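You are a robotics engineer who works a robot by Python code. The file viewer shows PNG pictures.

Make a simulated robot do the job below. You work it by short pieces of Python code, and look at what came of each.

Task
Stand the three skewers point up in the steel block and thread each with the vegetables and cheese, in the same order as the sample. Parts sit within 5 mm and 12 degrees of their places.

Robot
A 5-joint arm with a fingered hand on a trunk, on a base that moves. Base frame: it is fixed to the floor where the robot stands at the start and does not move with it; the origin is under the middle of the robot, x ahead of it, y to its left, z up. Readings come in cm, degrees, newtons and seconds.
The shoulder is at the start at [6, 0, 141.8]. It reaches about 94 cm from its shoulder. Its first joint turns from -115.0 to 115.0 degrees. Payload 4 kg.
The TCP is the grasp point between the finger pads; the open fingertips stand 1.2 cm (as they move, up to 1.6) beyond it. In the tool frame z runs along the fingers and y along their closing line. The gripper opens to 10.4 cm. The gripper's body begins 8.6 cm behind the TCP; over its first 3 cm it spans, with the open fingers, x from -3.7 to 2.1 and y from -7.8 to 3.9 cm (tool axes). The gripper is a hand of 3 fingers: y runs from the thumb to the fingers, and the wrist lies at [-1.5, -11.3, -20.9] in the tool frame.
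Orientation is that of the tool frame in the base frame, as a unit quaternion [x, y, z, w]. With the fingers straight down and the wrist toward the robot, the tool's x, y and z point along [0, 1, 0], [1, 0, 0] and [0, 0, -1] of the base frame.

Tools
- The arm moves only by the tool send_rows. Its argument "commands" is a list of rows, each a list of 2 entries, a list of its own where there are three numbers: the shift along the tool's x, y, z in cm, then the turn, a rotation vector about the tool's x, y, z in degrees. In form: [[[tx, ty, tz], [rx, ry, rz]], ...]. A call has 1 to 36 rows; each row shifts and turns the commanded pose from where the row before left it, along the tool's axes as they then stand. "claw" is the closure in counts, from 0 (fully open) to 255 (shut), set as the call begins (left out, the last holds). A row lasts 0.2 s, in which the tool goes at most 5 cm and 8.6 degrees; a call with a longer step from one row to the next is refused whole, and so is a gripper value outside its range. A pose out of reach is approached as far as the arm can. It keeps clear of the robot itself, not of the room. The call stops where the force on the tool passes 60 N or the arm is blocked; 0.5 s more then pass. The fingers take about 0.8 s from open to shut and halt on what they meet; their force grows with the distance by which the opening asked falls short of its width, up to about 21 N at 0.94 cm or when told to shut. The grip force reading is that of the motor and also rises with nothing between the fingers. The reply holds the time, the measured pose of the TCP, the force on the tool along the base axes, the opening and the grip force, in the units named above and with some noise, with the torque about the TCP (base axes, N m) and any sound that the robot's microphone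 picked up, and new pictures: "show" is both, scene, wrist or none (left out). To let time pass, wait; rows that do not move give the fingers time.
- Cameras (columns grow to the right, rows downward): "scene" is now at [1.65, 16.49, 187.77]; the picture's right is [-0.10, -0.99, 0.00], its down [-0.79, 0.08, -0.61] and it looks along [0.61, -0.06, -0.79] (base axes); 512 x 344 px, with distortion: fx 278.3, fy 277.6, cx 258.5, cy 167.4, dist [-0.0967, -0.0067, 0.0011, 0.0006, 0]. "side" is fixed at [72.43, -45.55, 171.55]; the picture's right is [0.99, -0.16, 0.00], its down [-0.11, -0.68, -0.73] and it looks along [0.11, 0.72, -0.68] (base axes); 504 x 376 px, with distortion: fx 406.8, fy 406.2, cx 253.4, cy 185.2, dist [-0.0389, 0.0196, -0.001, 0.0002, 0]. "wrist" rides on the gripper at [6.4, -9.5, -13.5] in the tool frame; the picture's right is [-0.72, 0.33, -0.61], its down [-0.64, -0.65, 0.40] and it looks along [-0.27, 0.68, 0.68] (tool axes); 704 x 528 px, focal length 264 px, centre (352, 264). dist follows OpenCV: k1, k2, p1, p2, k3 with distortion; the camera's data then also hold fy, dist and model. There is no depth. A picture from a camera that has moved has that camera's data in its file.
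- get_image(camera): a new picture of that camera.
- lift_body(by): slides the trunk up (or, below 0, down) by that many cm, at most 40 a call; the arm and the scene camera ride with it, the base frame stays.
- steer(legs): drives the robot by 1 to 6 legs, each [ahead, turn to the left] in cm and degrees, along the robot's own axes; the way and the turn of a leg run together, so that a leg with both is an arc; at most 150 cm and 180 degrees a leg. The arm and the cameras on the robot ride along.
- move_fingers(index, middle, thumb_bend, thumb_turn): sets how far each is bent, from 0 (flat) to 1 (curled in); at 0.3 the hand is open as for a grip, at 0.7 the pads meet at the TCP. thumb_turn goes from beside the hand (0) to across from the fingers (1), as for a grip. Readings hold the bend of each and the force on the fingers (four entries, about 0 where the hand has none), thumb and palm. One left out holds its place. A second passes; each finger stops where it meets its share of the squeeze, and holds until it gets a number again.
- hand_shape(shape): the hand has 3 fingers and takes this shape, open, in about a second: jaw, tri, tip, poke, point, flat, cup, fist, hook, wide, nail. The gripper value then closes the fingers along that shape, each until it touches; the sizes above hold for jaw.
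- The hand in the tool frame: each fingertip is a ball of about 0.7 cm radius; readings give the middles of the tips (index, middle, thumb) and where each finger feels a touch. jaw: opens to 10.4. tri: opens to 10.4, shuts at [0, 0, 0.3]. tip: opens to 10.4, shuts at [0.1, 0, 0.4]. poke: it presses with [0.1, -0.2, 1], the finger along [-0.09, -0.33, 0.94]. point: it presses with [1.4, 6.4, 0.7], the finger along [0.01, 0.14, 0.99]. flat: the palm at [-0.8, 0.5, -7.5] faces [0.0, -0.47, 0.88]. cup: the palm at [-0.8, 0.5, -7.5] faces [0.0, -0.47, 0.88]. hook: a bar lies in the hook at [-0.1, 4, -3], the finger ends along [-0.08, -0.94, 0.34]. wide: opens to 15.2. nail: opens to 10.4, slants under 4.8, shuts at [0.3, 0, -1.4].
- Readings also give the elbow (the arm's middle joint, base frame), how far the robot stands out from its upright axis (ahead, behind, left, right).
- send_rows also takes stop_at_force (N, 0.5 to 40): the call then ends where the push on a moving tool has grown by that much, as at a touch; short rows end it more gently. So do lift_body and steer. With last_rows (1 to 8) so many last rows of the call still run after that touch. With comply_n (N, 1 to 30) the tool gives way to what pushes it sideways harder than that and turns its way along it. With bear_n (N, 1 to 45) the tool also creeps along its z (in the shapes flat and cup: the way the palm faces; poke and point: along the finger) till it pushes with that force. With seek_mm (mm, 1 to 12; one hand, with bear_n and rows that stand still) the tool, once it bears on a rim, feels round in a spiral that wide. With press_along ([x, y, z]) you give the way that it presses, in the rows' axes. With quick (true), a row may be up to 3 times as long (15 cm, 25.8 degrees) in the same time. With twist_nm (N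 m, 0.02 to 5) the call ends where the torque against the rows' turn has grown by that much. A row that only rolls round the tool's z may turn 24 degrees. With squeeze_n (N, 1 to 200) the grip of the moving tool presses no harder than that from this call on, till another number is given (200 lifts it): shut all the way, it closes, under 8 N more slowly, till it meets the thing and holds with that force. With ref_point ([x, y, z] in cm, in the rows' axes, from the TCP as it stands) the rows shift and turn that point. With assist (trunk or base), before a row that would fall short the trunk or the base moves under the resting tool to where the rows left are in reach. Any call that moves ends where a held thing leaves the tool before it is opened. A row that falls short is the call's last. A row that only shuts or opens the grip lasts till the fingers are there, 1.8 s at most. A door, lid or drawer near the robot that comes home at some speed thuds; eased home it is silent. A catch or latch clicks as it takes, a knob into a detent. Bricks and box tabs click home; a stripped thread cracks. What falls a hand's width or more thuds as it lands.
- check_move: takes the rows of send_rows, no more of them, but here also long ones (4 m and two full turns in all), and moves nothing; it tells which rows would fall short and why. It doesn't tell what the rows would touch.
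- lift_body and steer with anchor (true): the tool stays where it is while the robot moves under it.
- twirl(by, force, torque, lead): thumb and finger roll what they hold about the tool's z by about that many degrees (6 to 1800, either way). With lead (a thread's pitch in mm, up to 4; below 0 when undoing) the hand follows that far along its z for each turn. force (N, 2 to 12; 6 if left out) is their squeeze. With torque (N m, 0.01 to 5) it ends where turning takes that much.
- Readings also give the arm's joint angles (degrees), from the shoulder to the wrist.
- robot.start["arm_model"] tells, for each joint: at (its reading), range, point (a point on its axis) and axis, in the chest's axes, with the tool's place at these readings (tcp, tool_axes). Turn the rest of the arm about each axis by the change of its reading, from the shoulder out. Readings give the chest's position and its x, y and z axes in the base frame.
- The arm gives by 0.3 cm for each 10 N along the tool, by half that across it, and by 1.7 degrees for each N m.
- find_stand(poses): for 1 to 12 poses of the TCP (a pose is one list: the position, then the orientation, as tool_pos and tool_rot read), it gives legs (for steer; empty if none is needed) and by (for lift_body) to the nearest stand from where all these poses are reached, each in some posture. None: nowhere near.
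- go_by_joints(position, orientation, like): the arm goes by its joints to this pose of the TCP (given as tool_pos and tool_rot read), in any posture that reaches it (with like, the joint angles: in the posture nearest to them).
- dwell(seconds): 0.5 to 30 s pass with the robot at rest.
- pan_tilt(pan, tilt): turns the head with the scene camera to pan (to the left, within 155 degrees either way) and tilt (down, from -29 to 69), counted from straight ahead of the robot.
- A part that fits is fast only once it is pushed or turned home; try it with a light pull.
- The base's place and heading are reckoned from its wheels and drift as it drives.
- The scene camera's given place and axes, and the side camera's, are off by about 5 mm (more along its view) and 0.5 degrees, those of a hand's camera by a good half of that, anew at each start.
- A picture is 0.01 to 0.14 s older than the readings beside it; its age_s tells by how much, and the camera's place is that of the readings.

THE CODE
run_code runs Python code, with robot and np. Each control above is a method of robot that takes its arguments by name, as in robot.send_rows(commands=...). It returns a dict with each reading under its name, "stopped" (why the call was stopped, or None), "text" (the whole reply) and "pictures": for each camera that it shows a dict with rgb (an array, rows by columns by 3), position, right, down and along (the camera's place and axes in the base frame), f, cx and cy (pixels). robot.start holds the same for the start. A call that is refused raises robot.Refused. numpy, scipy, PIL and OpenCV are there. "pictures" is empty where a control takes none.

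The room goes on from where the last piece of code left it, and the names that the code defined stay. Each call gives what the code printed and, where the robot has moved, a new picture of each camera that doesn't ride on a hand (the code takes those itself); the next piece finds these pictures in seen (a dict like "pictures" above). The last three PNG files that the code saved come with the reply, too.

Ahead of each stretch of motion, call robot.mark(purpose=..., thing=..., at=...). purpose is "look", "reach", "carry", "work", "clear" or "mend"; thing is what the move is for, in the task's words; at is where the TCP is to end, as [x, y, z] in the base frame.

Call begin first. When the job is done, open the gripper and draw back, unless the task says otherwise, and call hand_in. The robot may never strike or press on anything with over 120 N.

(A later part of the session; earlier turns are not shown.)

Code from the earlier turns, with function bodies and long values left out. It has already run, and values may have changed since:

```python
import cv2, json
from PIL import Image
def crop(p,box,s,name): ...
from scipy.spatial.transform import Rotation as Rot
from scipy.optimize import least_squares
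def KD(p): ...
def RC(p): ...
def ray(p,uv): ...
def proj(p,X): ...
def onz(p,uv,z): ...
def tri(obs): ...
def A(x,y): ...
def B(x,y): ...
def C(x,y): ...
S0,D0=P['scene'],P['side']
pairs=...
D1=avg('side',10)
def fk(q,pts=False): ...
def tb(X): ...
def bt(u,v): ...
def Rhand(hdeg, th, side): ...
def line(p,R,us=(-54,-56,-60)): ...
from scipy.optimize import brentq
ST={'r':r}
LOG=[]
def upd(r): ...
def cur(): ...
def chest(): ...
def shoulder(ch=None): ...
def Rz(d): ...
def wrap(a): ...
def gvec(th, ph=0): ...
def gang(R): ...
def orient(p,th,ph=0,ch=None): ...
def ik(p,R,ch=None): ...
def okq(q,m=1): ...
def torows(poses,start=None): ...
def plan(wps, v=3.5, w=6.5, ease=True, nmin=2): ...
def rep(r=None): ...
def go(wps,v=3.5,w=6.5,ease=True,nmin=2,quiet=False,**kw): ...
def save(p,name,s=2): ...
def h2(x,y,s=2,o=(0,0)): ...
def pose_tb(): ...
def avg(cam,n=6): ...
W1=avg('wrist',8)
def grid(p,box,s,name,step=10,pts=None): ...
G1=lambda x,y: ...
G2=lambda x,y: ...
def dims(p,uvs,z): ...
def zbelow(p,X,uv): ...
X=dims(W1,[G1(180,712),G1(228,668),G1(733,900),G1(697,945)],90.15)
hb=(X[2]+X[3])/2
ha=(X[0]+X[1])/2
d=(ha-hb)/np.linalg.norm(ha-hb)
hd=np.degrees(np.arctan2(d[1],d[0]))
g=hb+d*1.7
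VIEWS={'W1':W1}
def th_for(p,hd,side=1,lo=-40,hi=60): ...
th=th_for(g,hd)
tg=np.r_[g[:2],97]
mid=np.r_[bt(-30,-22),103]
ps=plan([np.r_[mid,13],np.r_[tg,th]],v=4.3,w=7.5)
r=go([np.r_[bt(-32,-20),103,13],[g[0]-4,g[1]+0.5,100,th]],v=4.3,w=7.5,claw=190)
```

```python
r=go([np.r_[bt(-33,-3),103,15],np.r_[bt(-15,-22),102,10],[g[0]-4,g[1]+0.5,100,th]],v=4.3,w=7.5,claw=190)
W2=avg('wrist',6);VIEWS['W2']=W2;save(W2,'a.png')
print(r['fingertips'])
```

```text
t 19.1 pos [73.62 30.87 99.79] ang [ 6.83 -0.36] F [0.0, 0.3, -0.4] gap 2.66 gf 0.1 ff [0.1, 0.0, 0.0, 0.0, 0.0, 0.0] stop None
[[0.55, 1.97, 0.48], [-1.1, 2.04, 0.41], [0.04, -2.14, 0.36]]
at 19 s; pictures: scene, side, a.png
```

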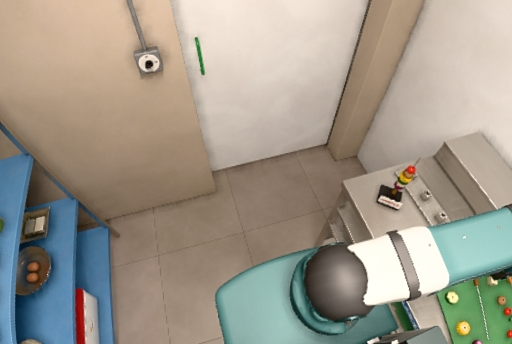

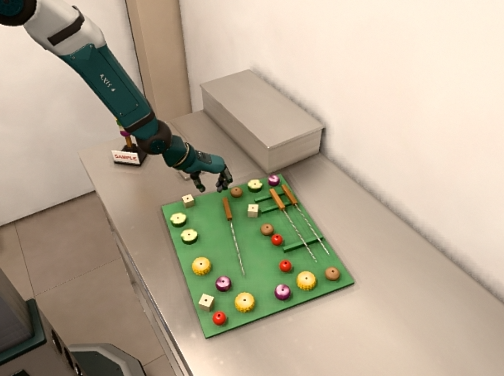

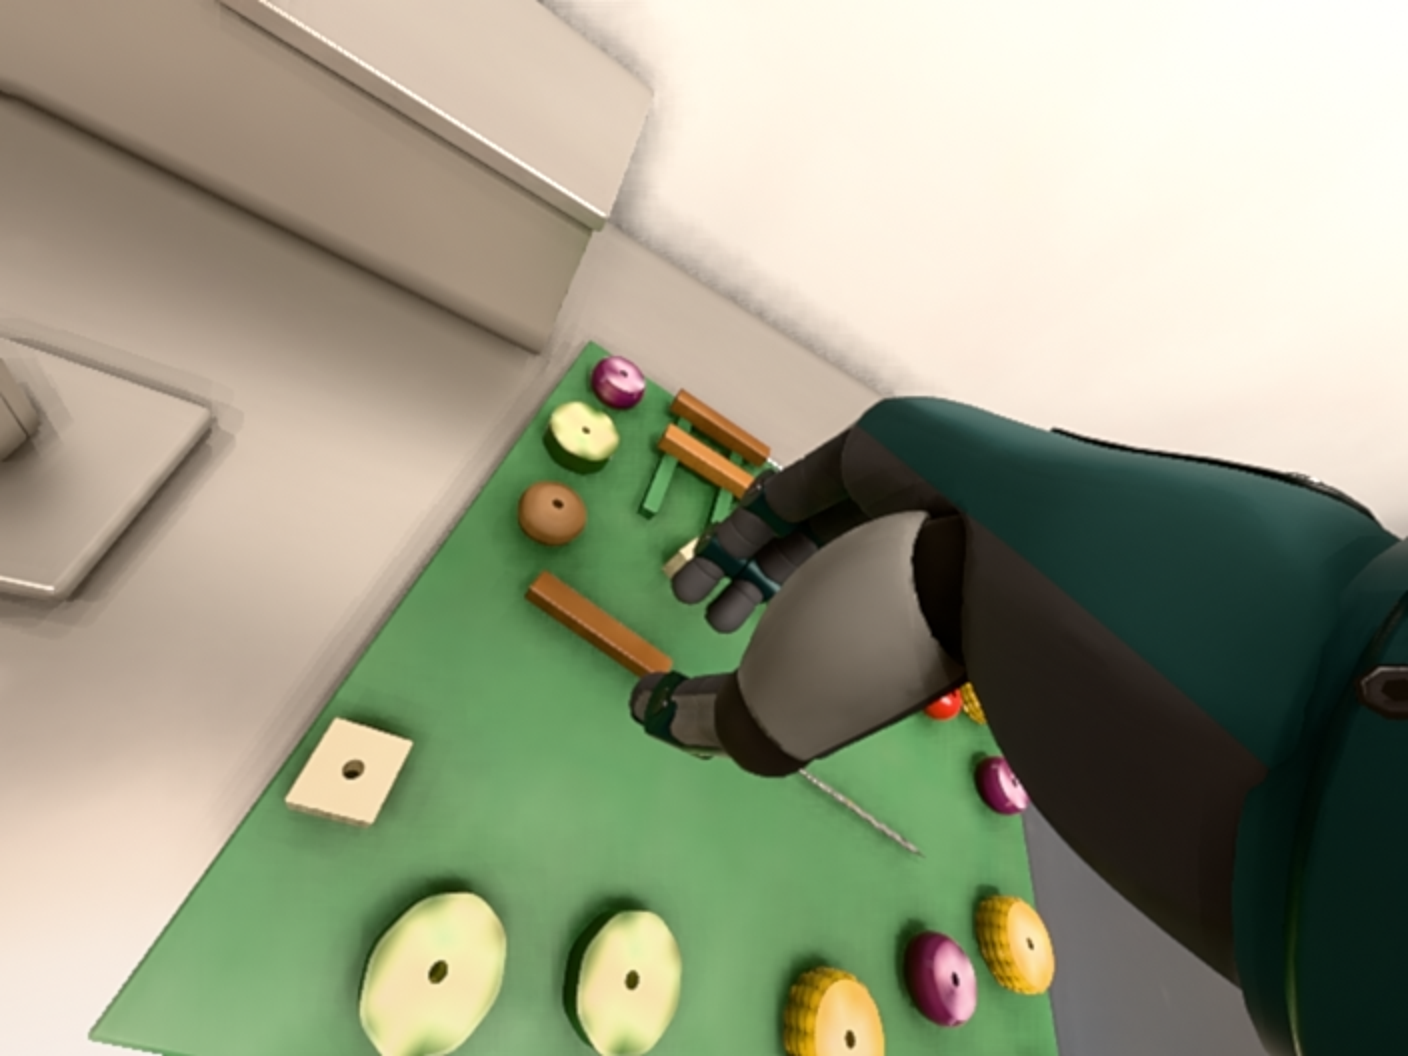

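```python
def dark(p,uv,rad=4,it=2):
    im=p['f32'] if 'f32' in p else p['rgb'].astype(float)
    u=np.array(uv,float)
    for _ in range(it):
        x0,y0=int(round(u[0])),int(round(u[1]));n=int(np.ceil(rad))+1
        if x0<n or y0<n or x0>=im.shape[1]-n or y0>=im.shape[0]-n: return None
        sub=im[y0-n:y0+n+1,x0-n:x0+n+1,0]; yy,xx=np.mgrid[y0-n:y0+n+1,x0-n:x0+n+1]
        rr=np.hypot(xx-u[0],yy-u[1]);bg=np.median(sub[(rr>rad-1)&(rr<=rad+.6)]);lo=sub[rr<=rad].min()
        wt=np.clip((bg-sub)/(bg-lo+1e-6)-.2,0,.35)*(rr<=rad)
        if wt.sum()==0 or bg-lo<15: return None
        u=np.array([(wt*xx).sum(),(wt*yy).sum()])/wt.sum()
    return u
OBS=[]  # view, landmark, uv, sigma
VIEWS['D']=D1; STAND={'W1':1,'W2':2}
def add(v,name,uv,rad=0,s=.4):
    u=dark(VIEWS[v],uv,rad) if rad else np.array(uv,float)
    if u is None: print('miss',v,name);return
    OBS[:]=[o for o in OBS if not(o[0]==v and o[1]==name)]; OBS.append((v,name,u,s))
pcs=[k for k in pairs if k[:2] in('ch','zu','co','on','mu','to')]
for k in pcs: add('D',k,pairs[k][0],0 if k[:2]=='on' else 2,.25 if k[:2]!='on' else .7)
add('D','so1',B(765,668),0,.4);add('D','so2',B(667,555),0,.4);add('D','so3',B(577,452),0,.4);add('D','t1',A(523,632),0,1);add('D','stip',B(227,130),0,.7)
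for k,uv in dict(ch2=G1(847,599),mu1=G1(244,479),zu3=G1(345,295),ch1=h2(345,470),zu1=h2(410,564),zu2=h2(541,580),mu2=h2(677,409),to2=h2(728,413)).items(): add('W1',k,uv,4 if k in('ch1','zu1','zu2') else 3)
add('W1','so1',(G2(252,303)+np.array(G2(330,238))+G2(497,272)+G2(422,340))/4)
for k,(uv,rad) in dict(ch1=((353,769),8),zu1=((438,971),8),zu2=((632,979),7),co1=((850,1039),7),on1=((955,979),5),co2=((1031,944),4),mu1=((558,504),4.5),zu3=((586,430),4)).items(): add('W2',k,h2(*uv),rad)
add('W2','t1',h2(922,854),0,1)
CAL={'m':np.zeros(6),'s':np.zeros(6),'st':{},'L':{}}
def camfix(p,c):
    # c: shift and turn in the camera's own axes
    M=RC(p);q=dict(p);q['position']=np.array(p['position'])+M.T@c[:3]
    M2=Rot.from_rotvec(np.radians(c[3:])).as_matrix().T@M;q['right'],q['down'],q['along']=M2;return q
PIV=np.array([70.,40,0])
def w2s(X,s): return (np.array(X)-PIV)@Rz(s[2]).T+PIV+np.r_[s[:2],0]   # world -> this stand's readings
def s2w(X,s): return (np.array(X)-PIV-np.r_[s[:2],0])@Rz(s[2])+PIV
def pproj(p,X):
    Y=(np.atleast_2d(X)-p['position'])@RC(p).T
    if 'dist' in p: return np.atleast_2d(proj(p,X))
    return Y[:,:2]/Y[:,2:]*p['f']+[p['cx'],p['cy']]
EXTRA=[]
def ba(verbose=True):
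    cnt={}
    for o in OBS: cnt.setdefault(o[1],[]).append(o)
    names=[k for k in cnt if len(cnt[k])>=2];sts=sorted(set(STAND.values()))
    L0=[CAL['L'][k] if k in CAL['L'] else tri([(VIEWS[o[0]],o[2]) for o in cnt[k]])[0] for k in names]
    x0=np.r_[CAL['m'],CAL['s'],np.ravel([CAL['st'].get(s,np.zeros(3)) for s in sts]),np.ravel(L0)]
    byv={}
    for o in OBS:
        if o[1] in names: byv.setdefault(o[0],[]).append(o)
    ix={k:i for i,k in enumerate(names)}
    def res(x,split=False):
        m,s=x[:6],x[6:12];S=x[12:12+3*len(sts)].reshape(-1,3);L=x[12+3*len(sts):].reshape(-1,3);out=[]
        for v,os_ in byv.items():
            X=L[[ix[o[1]] for o in os_]]
            if v in STAND: uv=pproj(camfix(VIEWS[v],m),w2s(X,S[sts.index(STAND[v])]))
            else: uv=pproj(camfix(VIEWS[v],s),X)
            e=uv-np.array([o[2] for o in os_])
            if split: print(v,{o[1]:tuple(ee.round(1).tolist()) for o,ee in zip(os_,e) if np.abs(ee).max()>split},'rms %.2f'%np.sqrt((e**2).mean()))
            out.append((e/np.array([[o[3]] for o in os_])).ravel())
        out+=[m/[.2,.2,.2,.25,.25,.25],s/[.4,.4,.7,.4,.4,.4],(S/[1,1,1]).ravel()]+[f(m,dict(zip(names,L))) for f in EXTRA]
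        return np.concatenate(out)
    sol=least_squares(res,x0,loss='soft_l1',f_scale=2);x=sol.x
    CAL['m'],CAL['s']=x[:6],x[6:12];CAL['st']=dict(zip(sts,x[12:12+3*len(sts)].reshape(-1,3)));CAL['L'].update(dict(zip(names,x[12+3*len(sts):].reshape(-1,3))))
    sd=np.sqrt(np.diag(np.linalg.pinv(sol.jac.T@sol.jac)))
    if verbose:
        res(x,.7);print('mount',CAL['m'],sd[:6],'side',CAL['s'],'stands',CAL['st'])
ba();print(CAL['L'])
def wc(p): return camfix(p,CAL['m'])
p,R=cur();tips=p+np.array(ST['r']['fingertips'])@R.T
im=grid(W2,(290,250,410,380),9,None)
for T in tips:
    u=proj(W2,T);rad=.7*264/((T-W2['position'])@W2['along'])
    cv2.circle(im,(int((u[0]-290+.5)*9),int((u[1]-250+.5)*9)),int(rad*9),(255,255,0),1)
Image.fromarray(im).save('a.png');grid(W2,(250,275,350,350),12,'b.png');grid(W2,(135,350,215,420),12,'c.png')
```

```text
D {} rms 0.11
W1 {} rms 0.21
W2 {} rms 0.08
mount [-0.04 -0.02  0.03  0.22 -0.22  0.19] [0.2  0.2  0.2  0.21 0.25 0.24] side [-0.1  -0.19  0.06 -0.06 -0.01 -0.01] stands {1: array([-0.36,  0.43, -0.14]), 2: array([-0.11,  0.54, -0.43])}
{'ch1': array([66.72, 36.03, 92.06]), 'ch2': array([84.04, 29.66, 92.02]), 'zu1': array([63.86, 29.84, 91.31]), 'zu2': array([66.49, 23.61, 91.32]), 'zu3': array([86.23, 39.77, 91.23]), 'co1': array([68.98, 13.69, 91.66]), 'co2': array([77.87,  2.4 , 91.69]), 'on1': array([73.63,  7.97, 91.67]), 'mu1': array([80.49, 37.72, 91.71]), 'mu2': array([86.66, 22.66, 91.63]), 'to2': array([88.47, 18.55, 92.44]), 'so1': array([68.1 , 53.22, 93.42]), 't1': array([78.86,  9.47, 90.3 ])}
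at 19 s; pictures: a.png, b.png, c.png
```

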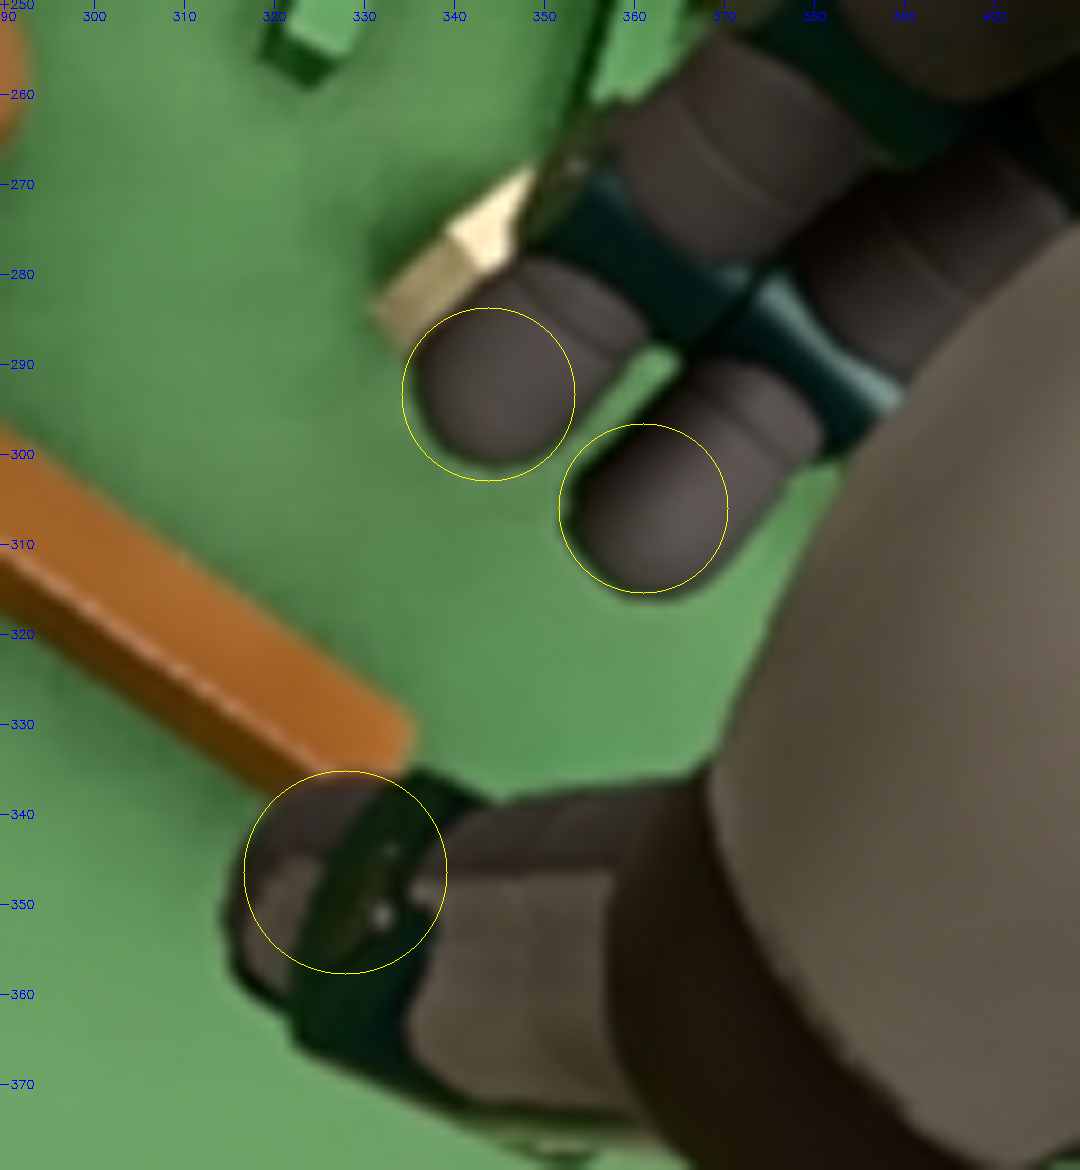

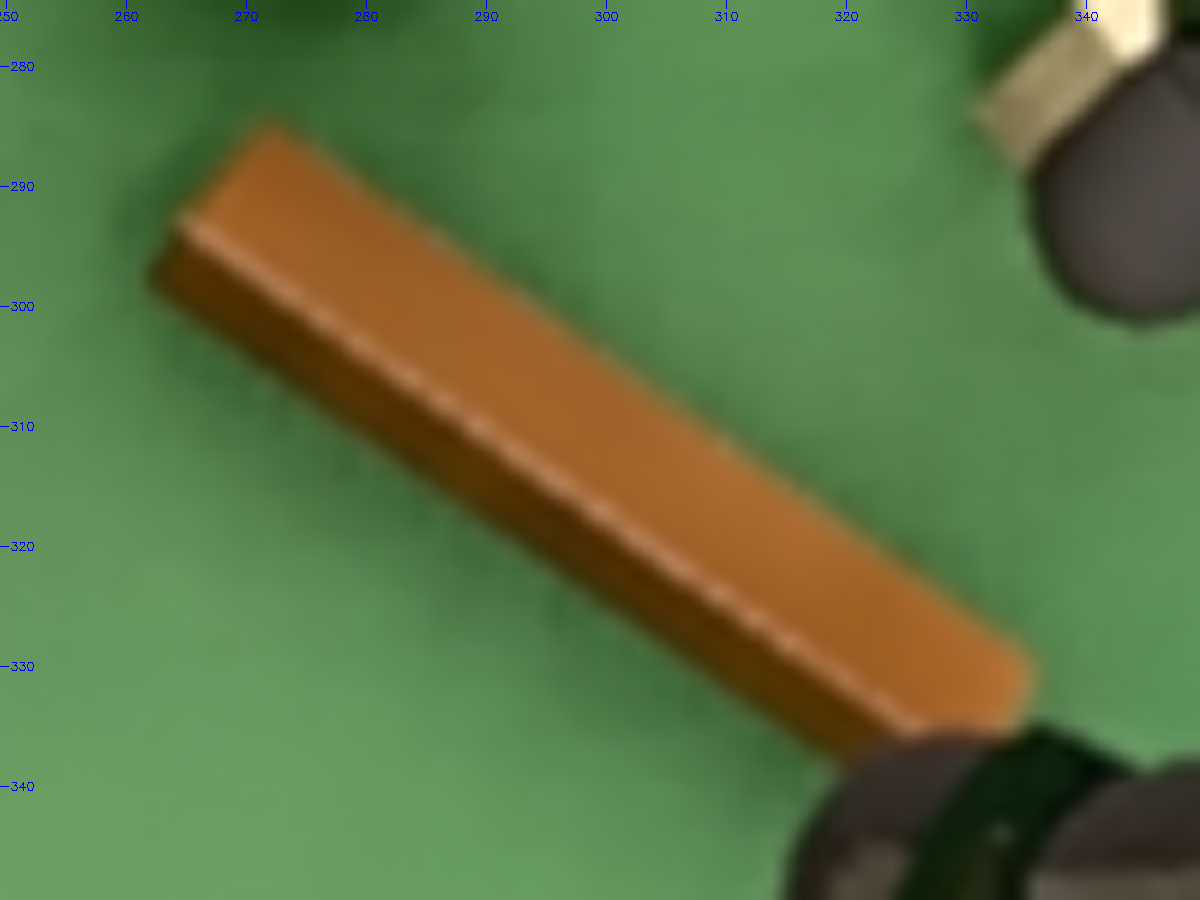

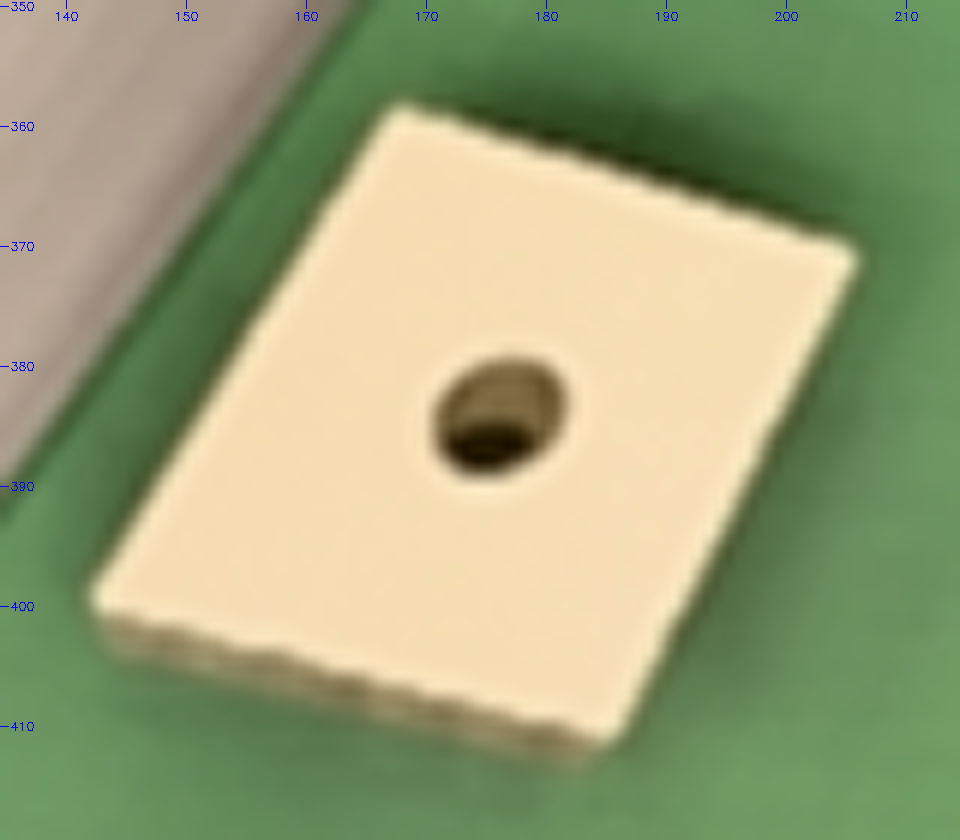

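```python
G3=lambda x,y:h2(x,y,12,(250,275))
add('W1','k1a',G1(180,712),0,.5);add('W1','k1b',G1(228,668),0,.5);add('W1','k1c',G1(733,900),0,.5);add('W1','k1d',G1(187,772),0,.6)
add('W2','k1a',G3(178,218),0,.5);add('W2','k1b',G3(268,112),0,.5);add('W2','k1c',G3(1048,662),0,.5);add('W2','k1d',G3(142,282),0,.6)
ba()
def Ls(k,s): return w2s(CAL['L'][k],CAL['st'][s])
for k in('k1a','k1b','k1c','k1d','t1'):print(k,Ls(k,2))
a=(Ls('k1a',2)+Ls('k1b',2))/2;d=a-Ls('t1',2);d[2]=0;print(np.linalg.norm(d));d/=np.linalg.norm(d);hd=np.degrees(np.arctan2(d[1],d[0]))
g=a-d*6.1;th=th_for(g,hd);print(g,hd,th)
robot.mark(purpose='reach',thing='skewer',at=[g[0],g[1],90.8])
r=go([[g[0],g[1],94.5,th]],v=2.5)
def shot(name,stand,n=5):
    w=avg('wrist',n);VIEWS[name]=w;STAND[name]=stand;return w
W3=shot('W3',2);save(W3,'a.png')
```

```text
D {} rms 0.11
W1 {'to2': (0.2, 0.7)} rms 0.25
W2 {} rms 0.14
mount [-0.05 -0.03  0.03  0.24 -0.23  0.2 ] [0.2  0.2  0.2  0.21 0.25 0.24] side [-0.11 -0.17  0.09 -0.03  0.   -0.04] stands {1: array([-0.38,  0.44, -0.18]), 2: array([-0.14,  0.53, -0.41])}
k1a [76.3  36.51 90.84]
k1b [77.5  36.56 90.87]
k1c [77.87 28.63 91.02]
k1d [76.24 36.43 89.78]
t1 [78.53  9.98 90.3 ]
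26.6016419698885
[77.28 30.44 90.85] 93.50866872349077 6.927877541039647
t 20.6 pos [77.3  30.51 94.72] ang [6.64 0.22] F [-0.2, 0.3, 0.5] gap 2.66 gf 0.1 ff [0.1, 0.1, 0.0, 0.0, 0.0, 0.1] stop None
at 21 s; pictures: scene, side, a.png
```

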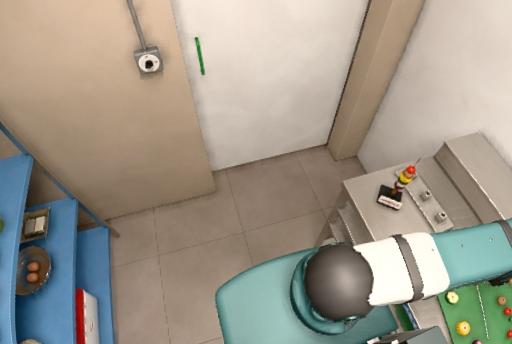

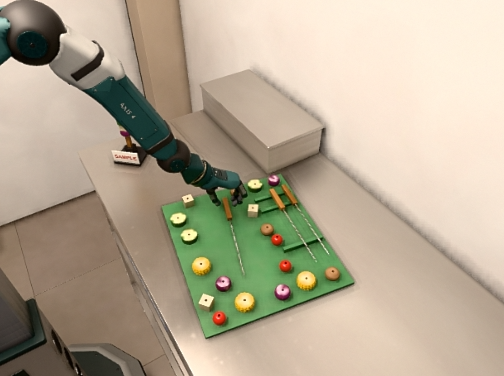

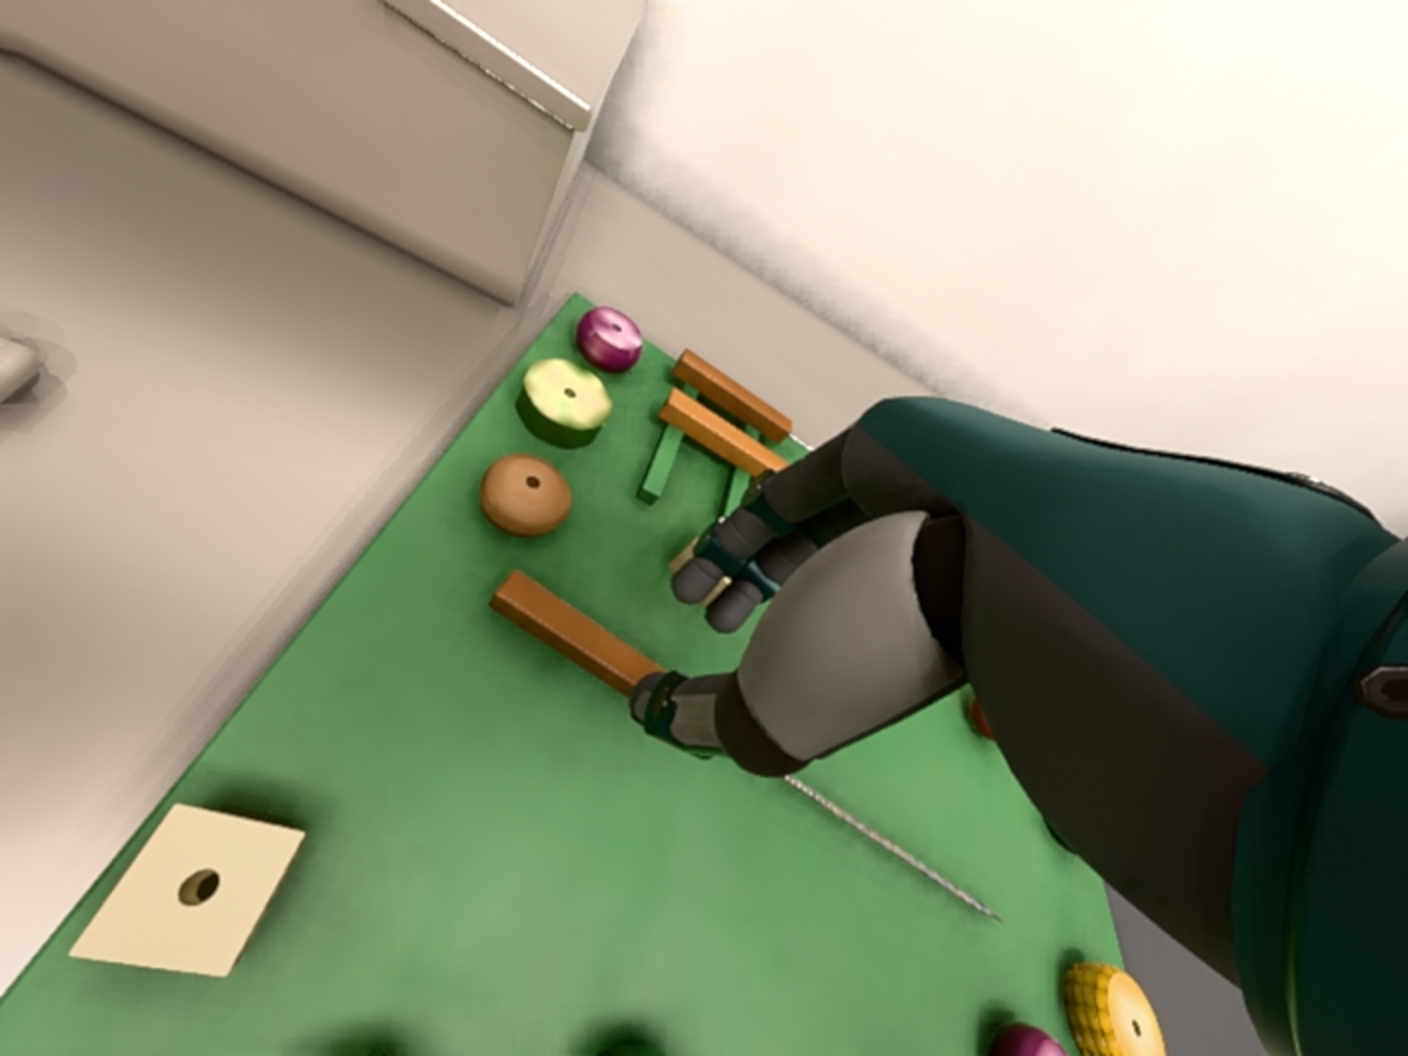

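```python
def auto(v,names=None,rc=.48):
    p=wc(VIEWS[v]);s=CAL['st'].get(STAND[v],np.zeros(3))
    for k in names:
        X=w2s(CAL['L'][k],s);Y=RC(p)@(X-p['position']);u=pproj(p,X)[0]
        add(v,k,u,max(2.5,rc*264*np.linalg.norm(Y)/Y[2]**2),.4)
add('W3','ch1',h2(199,886),14);add('W3','mu1',h2(533,482),6);add('W3','zu3',h2(570,393),5);add('W3','co2',h2(1137,1028),6);add('W3','t1',h2(1002,920),0,1)
add('W3','k1a',h2(496,592),0,.7);add('W3','k1b',h2(515,569),0,.7);add('W3','k1d',h2(489,602),0,.8)
for n,u2,u3 in (('c1',(397,98),(175,803)),('c2',(862,252),(305,831)),('c3',(614,745),(226,976)),('c4',(86,600),(69,954))):
    add('W2',n,h2(*u2,12,(135,350)),0,.5);add('W3',n,h2(*u3),0,.6)
ba()
for k in('k1a','k1b','k1c','k1d','t1','ch1','c1','c2','c3','c4','so1'):print(k,Ls(k,2))
for v in('W1','W2','W3'):
    w=VIEWS[v];p,R=w['tool'];print(R.T@(w['position']-p),np.round(Rot.from_matrix(RC(w)@R).as_rotvec(degrees=True),2))
print(ST['r']['text'])
```

```text
D {} rms 0.14
W1 {'to2': (0.2, 0.7)} rms 0.25
W2 {} rms 0.27
W3 {} rms 0.29
mount [-0.11 -0.05  0.04  0.22 -0.39  0.2 ] [0.2  0.2  0.2  0.12 0.16 0.24] side [-0.06 -0.17 -0.24  0.06 -0.04  0.03] stands {1: array([-0.25,  0.23, -0.08]), 2: array([-0.08,  0.18, -0.33])}
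k1a [76.29 36.59 90.69]
k1b [77.47 36.65 90.72]
k1c [77.91 28.7  90.82]
k1d [76.34 36.58 89.53]
t1 [78.53  9.92 90.13]
ch1 [66.55 36.72 91.91]
c1 [67.44 38.3  92.1 ]
c2 [68.18 35.85 91.96]
c3 [65.69 35.1  91.81]
c4 [64.97 37.61 91.8 ]
so1 [68.04 54.03 93.29]
[  6.47  -9.48 -13.36] [  38.8   -47.75 -134.34]
[  6.65  -9.47 -13.62] [  39.1   -47.89 -134.35]
[  6.44  -9.54 -13.49] [  38.72  -47.92 -134.45]
t: 20.6
tool_pos: [77.3, 30.51, 94.72]
tool_rot: [0.682, 0.729, 0.041, -0.041]
ft_force: [-0.2, 0.3, 0.5]
torque: [0.01, -0.01, 0.02]
finger_gap: 2.66
finger_force: 0.1
shape: jaw
bend: [0.6, 0.6, 0.6, 1.0]
finger forces: [0.1, 0.1, 0.0, 0.0, 0.0, 0.1]
fingertips: [[0.55, 1.97, 0.48], [-1.1, 2.04, 0.41], [0.04, -2.14, 0.36]]
joint angles: [100.8, 77.2, 0.0, 77.5, 0.0, -12.4, 11.0]
elbow: [48.17, 21.74, 145.76]
joints allow a turn about the tool's z of: [0.0, 0.0]
trunk travel left (down, up): [-93.1, 5.9]
robot x, y, heading: [17.63, 8.84, 113.6]
stands out: [28.6, 28.6, 32.6, 68.9]
chest position: [17.35, 8.83, 141.9]
chest axes: [[-0.3966, 0.918, 0.0], [-0.918, -0.3966, 0.0001], [0.0001, 0.0, 1.0]]
head pan, tilt: [-17.0, 54.9]
at 21 s; pictures: none, as the robot has not moved
```

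```python
MOUNT=[(R.T@(w['position']-p),Rot.from_matrix(RC(w)@R)) for w in (W1,W2,W3) for p,R in [w['tool']]]
MP=np.array([6.42,-9.5,-13.5]);MR=RC(dict(right=[-0.72,0.33,-0.61],down=[-0.64,-0.65,0.40],along=[-0.27,0.68,0.68]))
MR=Rot.concatenate([m[1] for m in MOUNT]+[Rot.from_matrix(MR)]*3).mean().as_matrix()
def toolof(w):
    R=RC(w).T@MR; return np.array(w['position'])-R@MP,R
def upd(r):
    ST['r']=r; LOG.append({k:v for k,v in r.items() if k not in('pictures',)})
    w=robot.get_image(camera='wrist')['pictures']['wrist'];ST['pose']=toolof(w)
    p,R=np.array(r['tool_pos']),Rot.from_quat(r['tool_rot']).as_matrix();MOUNT.append((R.T@(w['position']-p),Rot.from_matrix(RC(w)@R)))
    return r
def cur(): return ST['pose'][0].copy(),ST['pose'][1].copy()
ST['pose']=toolof(W3);print(cur()[0],gang(cur()[1]))
def level(m,L): 
    z=np.array([L[k][2] for k in('c1','c2','c3','c4','ch1')]);z2=np.array([L[k][2] for k in('k1a','k1b','k1c')]);return np.r_[(z-z.mean())/.03,(z2-z2.mean())/.04]
EXTRA[:]=[level];ba()
for k in('k1a','k1b','k1c','k1d','t1','ch1'):print(k,Ls(k,2))
a=(Ls('k1a',2)+Ls('k1b',2))/2;d=a-Ls('t1',2);d[2]=0;d/=np.linalg.norm(d);g=a-d*6.15;print(g)
def line_rows(segs):
    # segs: [(target xyz, step)], hand angles kept
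    p,R=cur();th,ph=gang(R);ps=[];a=p
    for b,st in segs:
        b=np.array(b,float);n=max(1,int(np.ceil(np.linalg.norm(b-a)/st-1e-6)))
        ps+=[(x,orient(x,th,ph)) for x in a+np.outer(np.arange(1,n+1)/n,b-a)];a=b
    return torows(ps)
def mv(segs,extra=[],**kw):
    r=upd(robot.send_rows(commands=line_rows(segs)+extra,**kw));rep();return r
def uprow(d): return [[float(x) for x in cur()[1][2]*d],[0,0,0]]
Z=[[0,0,0],[0,0,0]]
r=mv([([g[0],g[1],91.5],.5),([g[0],g[1],90.5],.08)],stop_at_force=2)
W4=shot('W4',2);save(W4,'a.png');print(r['text'])
```

```text
[77.28 30.55 94.72] (np.float64(6.766515106717459), np.float64(0.32548408099914794))
D {} rms 0.14
W1 {} rms 0.25
W2 {} rms 0.30
W3 {} rms 0.30
mount [-0.11 -0.05  0.04  0.22 -0.42  0.21] [0.2  0.2  0.2  0.12 0.16 0.24] side [-0.06 -0.16 -0.27  0.07 -0.04  0.03] stands {1: array([-0.24,  0.2 , -0.08]), 2: array([-0.09,  0.14, -0.33])}
k1a [76.27 36.6  90.71]
k1b [77.47 36.66 90.72]
k1c [77.97 28.71 90.72]
k1d [76.34 36.59 89.5 ]
t1 [78.54  9.91 90.1 ]
ch1 [66.54 36.74 91.89]
[77.25 30.49 90.71]
t 24.8 pos [77.27 30.61 90.49] ang [6.76 0.31] F [-0.8, 0.2, -0.5] gap 2.66 gf 0.1 ff [0.1, 0.0, 0.0, 0.0, 0.1, 0.0] stop None
t: 24.8
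tool_pos: [77.27, 30.52, 90.43]
tool_rot: [0.682, 0.729, 0.041, -0.042]
ft_force: [-0.8, 0.2, -0.5]
torque: [-0.01, 0.0, -0.02]
finger_gap: 2.66
finger_force: 0.1
shape: jaw
bend: [0.6, 0.6, 0.6, 1.0]
finger forces: [0.1, 0.0, 0.0, 0.0, 0.1, 0.0]
fingertips: [[0.55, 1.97, 0.48], [-1.1, 2.04, 0.41], [0.04, -2.14, 0.36]]
joint angles: [100.8, 84.0, 0.0, 71.2, 0.0, -12.9, 11.0]
elbow: [48.04, 21.46, 141.58]
joints allow a turn about the tool's z of: [0.0, 0.0]
trunk travel left (down, up): [-93.1, 5.9]
robot x, y, heading: [17.63, 8.84, 113.6]
stands out: [28.6, 28.6, 32.6, 68.9]
chest position: [17.36, 8.83, 141.9]
chest axes: [[-0.3966, 0.918, 0.0], [-0.918, -0.3966, 0.0002], [0.0002, 0.0, 1.0]]
head pan, tilt: [-17.0, 54.9]
at 25 s; pictures: scene, side, a.png
```

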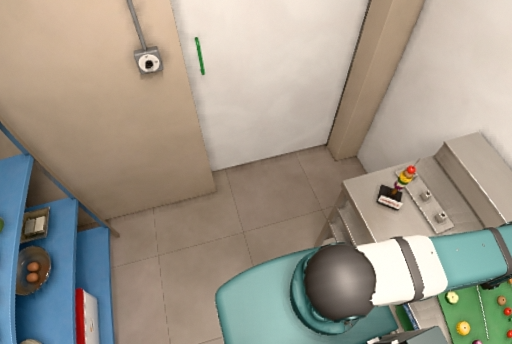

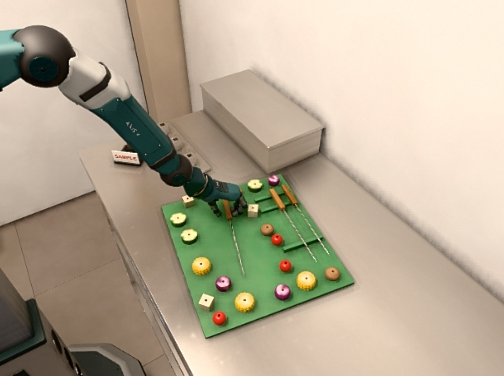

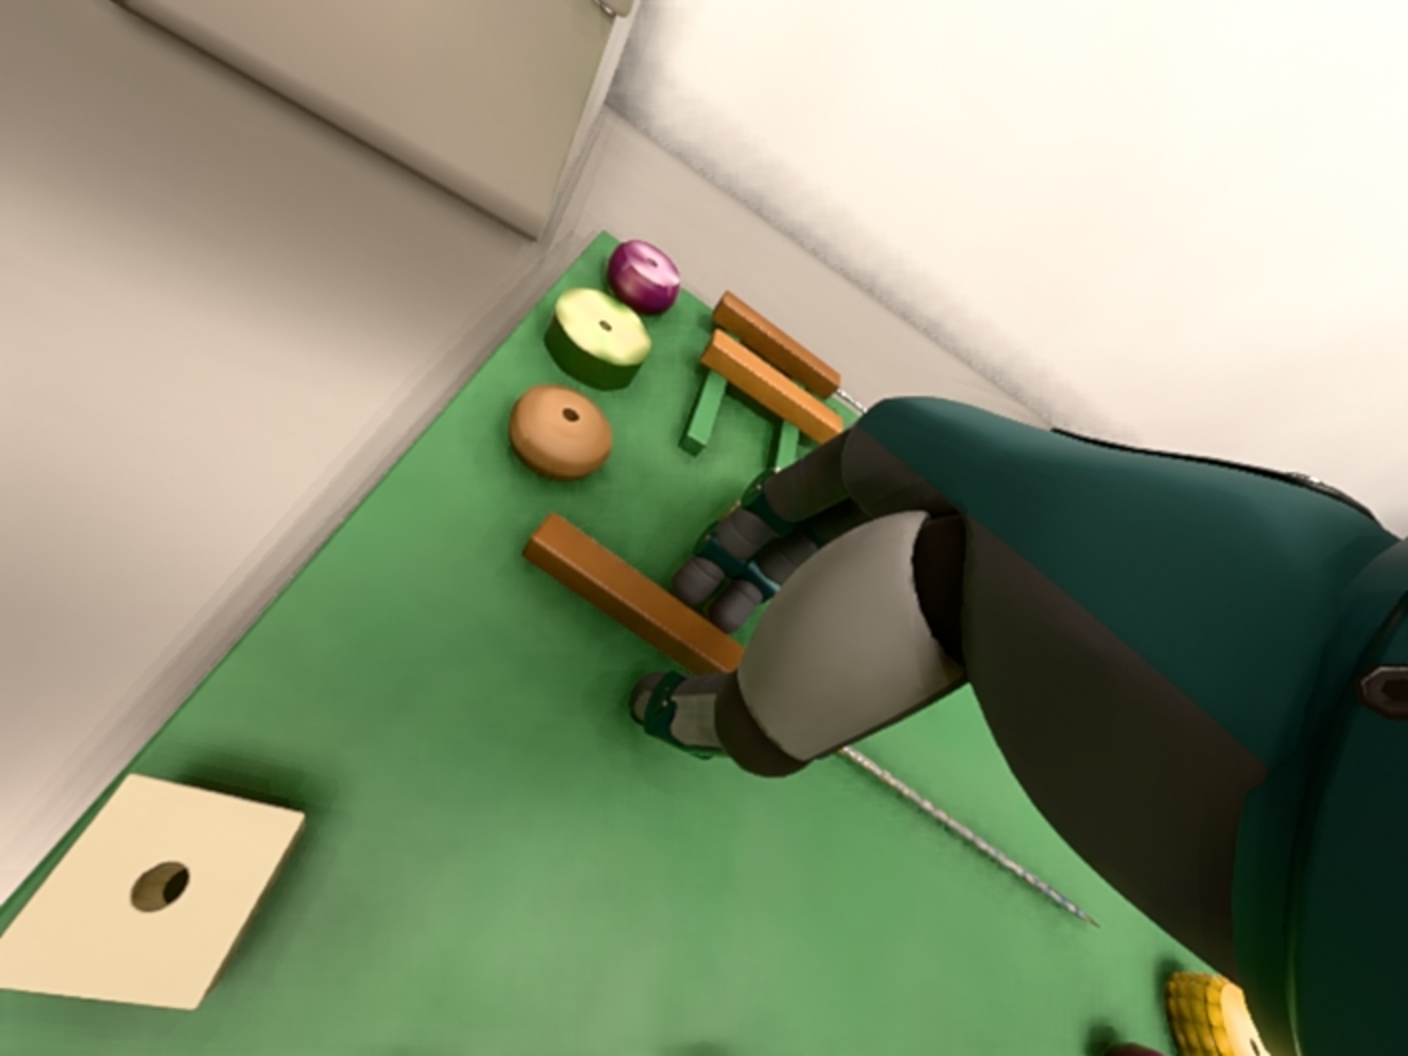

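```python
add('W4','ch1',h2(160,886),19);add('W4','mu1',h2(571,415),6);add('W4','zu3',h2(606,326),5);add('W4','t1',h2(1100,926),0,1)
add('W4','k1a',h2(529,541),0,.7);add('W4','k1b',h2(552,513),0,.7);add('W4','k1d',h2(523,551),0,.8)
for n,u in (('c1',(131,773)),('c2',(305,813)),('c3',(195,1009))): add('W4',n,h2(*u),0,.6)
ba()
for k in('k1a','k1b','k1c','k1d','t1','ch1'):print(k,Ls(k,2))
r=mv([([g[0],g[1],89.7],.07)],stop_at_force=1.5);print(r['text'])
```

```text
D {} rms 0.18
W1 {'k1c': (0.7, -0.2)} rms 0.26
W2 {'t1': (0.9, 1.0), 'k1d': (0.6, -0.8)} rms 0.40
W3 {} rms 0.25
W4 {'t1': (-0.4, -0.8), 'k1a': (0.6, -2.0), 'k1b': (0.2, -0.8)} rms 0.58
mount [-0.13 -0.06  0.04  0.2  -0.48  0.22] [0.2  0.2  0.2  0.1  0.11 0.2 ] side [-0.06 -0.14 -0.3   0.11 -0.04  0.02] stands {1: array([-0.22,  0.17, -0.07]), 2: array([-0.1 ,  0.04, -0.32])}
k1a [76.25 36.63 90.6 ]
k1b [77.47 36.69 90.6 ]
k1c [78.   28.73 90.61]
k1d [76.36 36.63 89.45]
t1 [78.49  9.93 90.08]
ch1 [66.53 36.78 91.81]
t 26.0 pos [77.22 30.55 90.31] ang [6.63 0.43] F [0.3, 0.5, 0.3] gap 2.66 gf 0.0 ff [0.1, 0.6, 0.0, 0.0, 0.1, 0.0] stop stopped in row 3: the force on the tool changed by as much as was asked; the commanded pose now lies on the row's line, as far along as the tool got
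t: 26.0
tool_pos: [77.26, 30.28, 90.28]
tool_rot: [0.682, 0.729, 0.042, -0.041]
ft_force: [0.3, 0.5, 0.3]
torque: [-0.03, -0.03, -0.03]
finger_gap: 2.66
finger_force: 0.0
shape: jaw
bend: [0.6, 0.6, 0.6, 1.0]
finger forces: [0.1, 0.6, 0.0, 0.0, 0.1, 0.0]
fingertips: [[0.55, 1.97, 0.48], [-1.1, 2.04, 0.41], [0.04, -2.14, 0.36]]
touch: [-, [-1.49, 1.78, 1.26], -]
joint angles: [100.9, 84.2, 0.0, 70.9, 0.0, -12.9, 10.9]
elbow: [48.2, 21.51, 141.64]
joints allow a turn about the tool's z of: [0.0, 0.0]
trunk travel left (down, up): [-93.1, 5.9]
robot x, y, heading: [17.63, 8.84, 113.6]
stands out: [28.6, 28.6, 32.6, 68.9]
chest position: [17.35, 8.83, 141.9]
chest axes: [[-0.3966, 0.918, 0.0], [-0.918, -0.3966, 0.0001], [0.0001, 0.0, 1.0]]
head pan, tilt: [-17.0, 54.9]
stopped in row 3: the force on the tool changed by as much as was asked; the commanded pose now lies on the row's line, as far along as the tool got
at 26 s; pictures: scene, side
```

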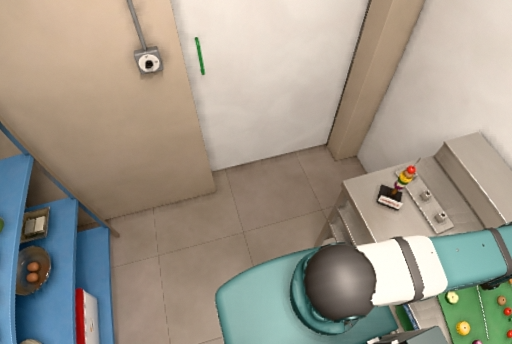

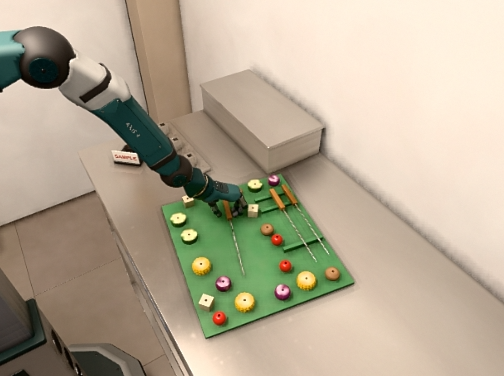

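```python
r=upd(robot.send_rows(commands=[uprow(.07),Z,Z,Z],claw=255));rep();print(r['fingertips'],r.get('touch'))
W5=shot('W5',2);grid(W5,(230,230,590,490),4,'a.png',20)
```

```text
t 28.0 pos [77.26 30.43 90.42] ang [6.65 0.27] F [-0.8, -0.5, -1.2] gap 0.77 gf 21.2 ff [11.4, 7.4, 0.1, 0.0, 18.9, 0.0] stop None
[[0.78, 0.94, 0.43], [-0.94, 1.11, 0.4], [0.04, -1.14, 0.32]] [[0.83, 0.48, 0.39], [-1.05, 0.66, 0.36], [-0.04, -0.77, 0.27]]
at 28 s; pictures: scene, side, a.png
```

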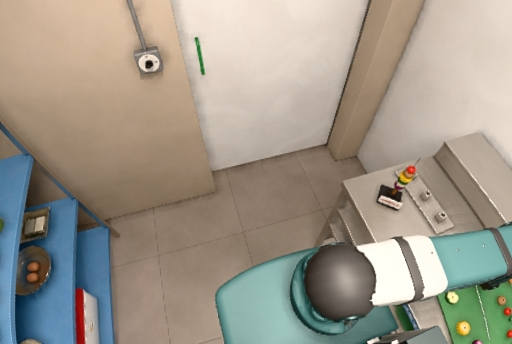

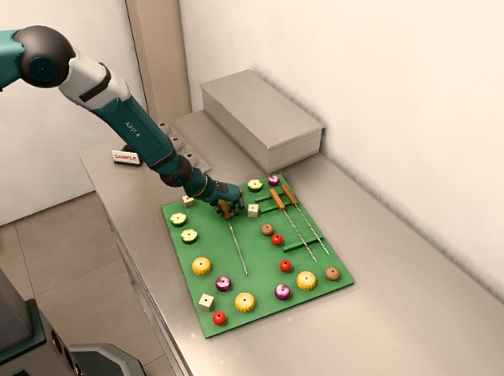

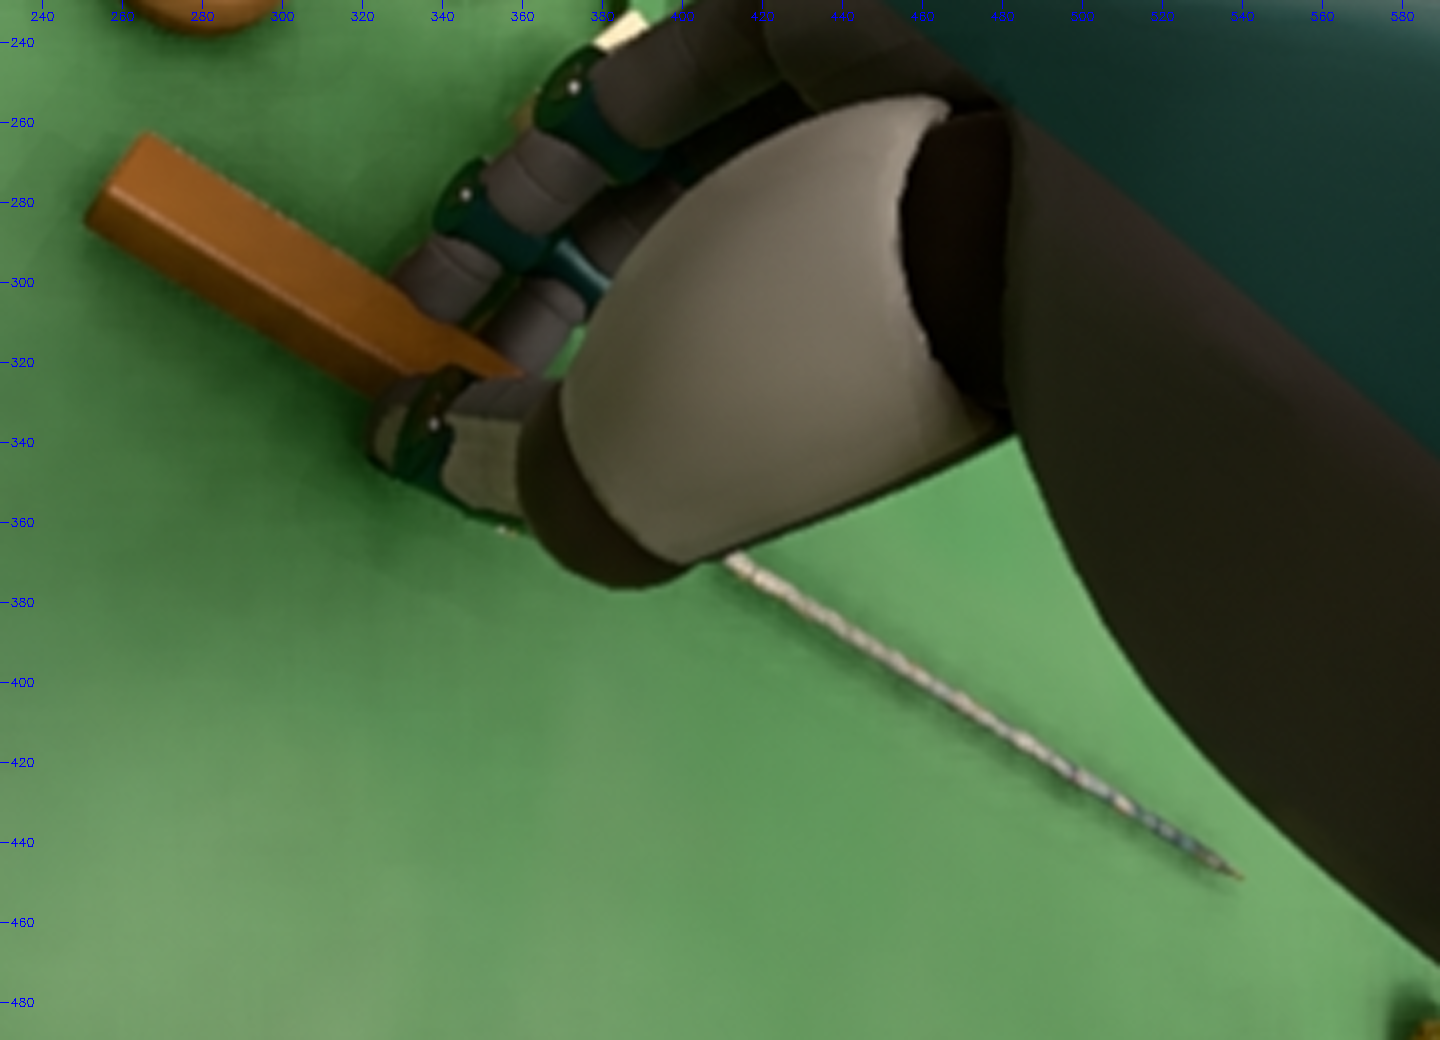

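```python
p,R=cur();th,ph=gang(R);PICK1=(p,R)
robot.mark(purpose='carry',thing='skewer',at=[p[0]-4,p[1]+1,101])
r=go([[p[0],p[1],93,th,ph],[p[0]-4,p[1]+1,101,th,ph]],v=3)
print(r['fingertips'],r.get('touch'))
W6=shot('W6',2);grid(W6,(230,230,590,490),4,'a.png',20);grid(W6,(240,250,340,340),12,'b.png')
```

```text
t 29.7 pos [ 73.1   31.39 101.  ] ang [6.75 0.43] F [-0.1, 0.0, -0.3] gap 0.75 gf 21.0 ff [12.3, 6.7, 0.0, 0.0, 19.1, 0.0] stop None
[[0.63, 0.84, 0.42], [-0.94, 1.11, 0.4], [-0.02, -1.25, 0.29]] [[0.72, 0.48, 0.39], [-1.01, 0.6, 0.35], [0.08, -0.73, 0.33]]
at 30 s; pictures: scene, side, a.png, b.png
```

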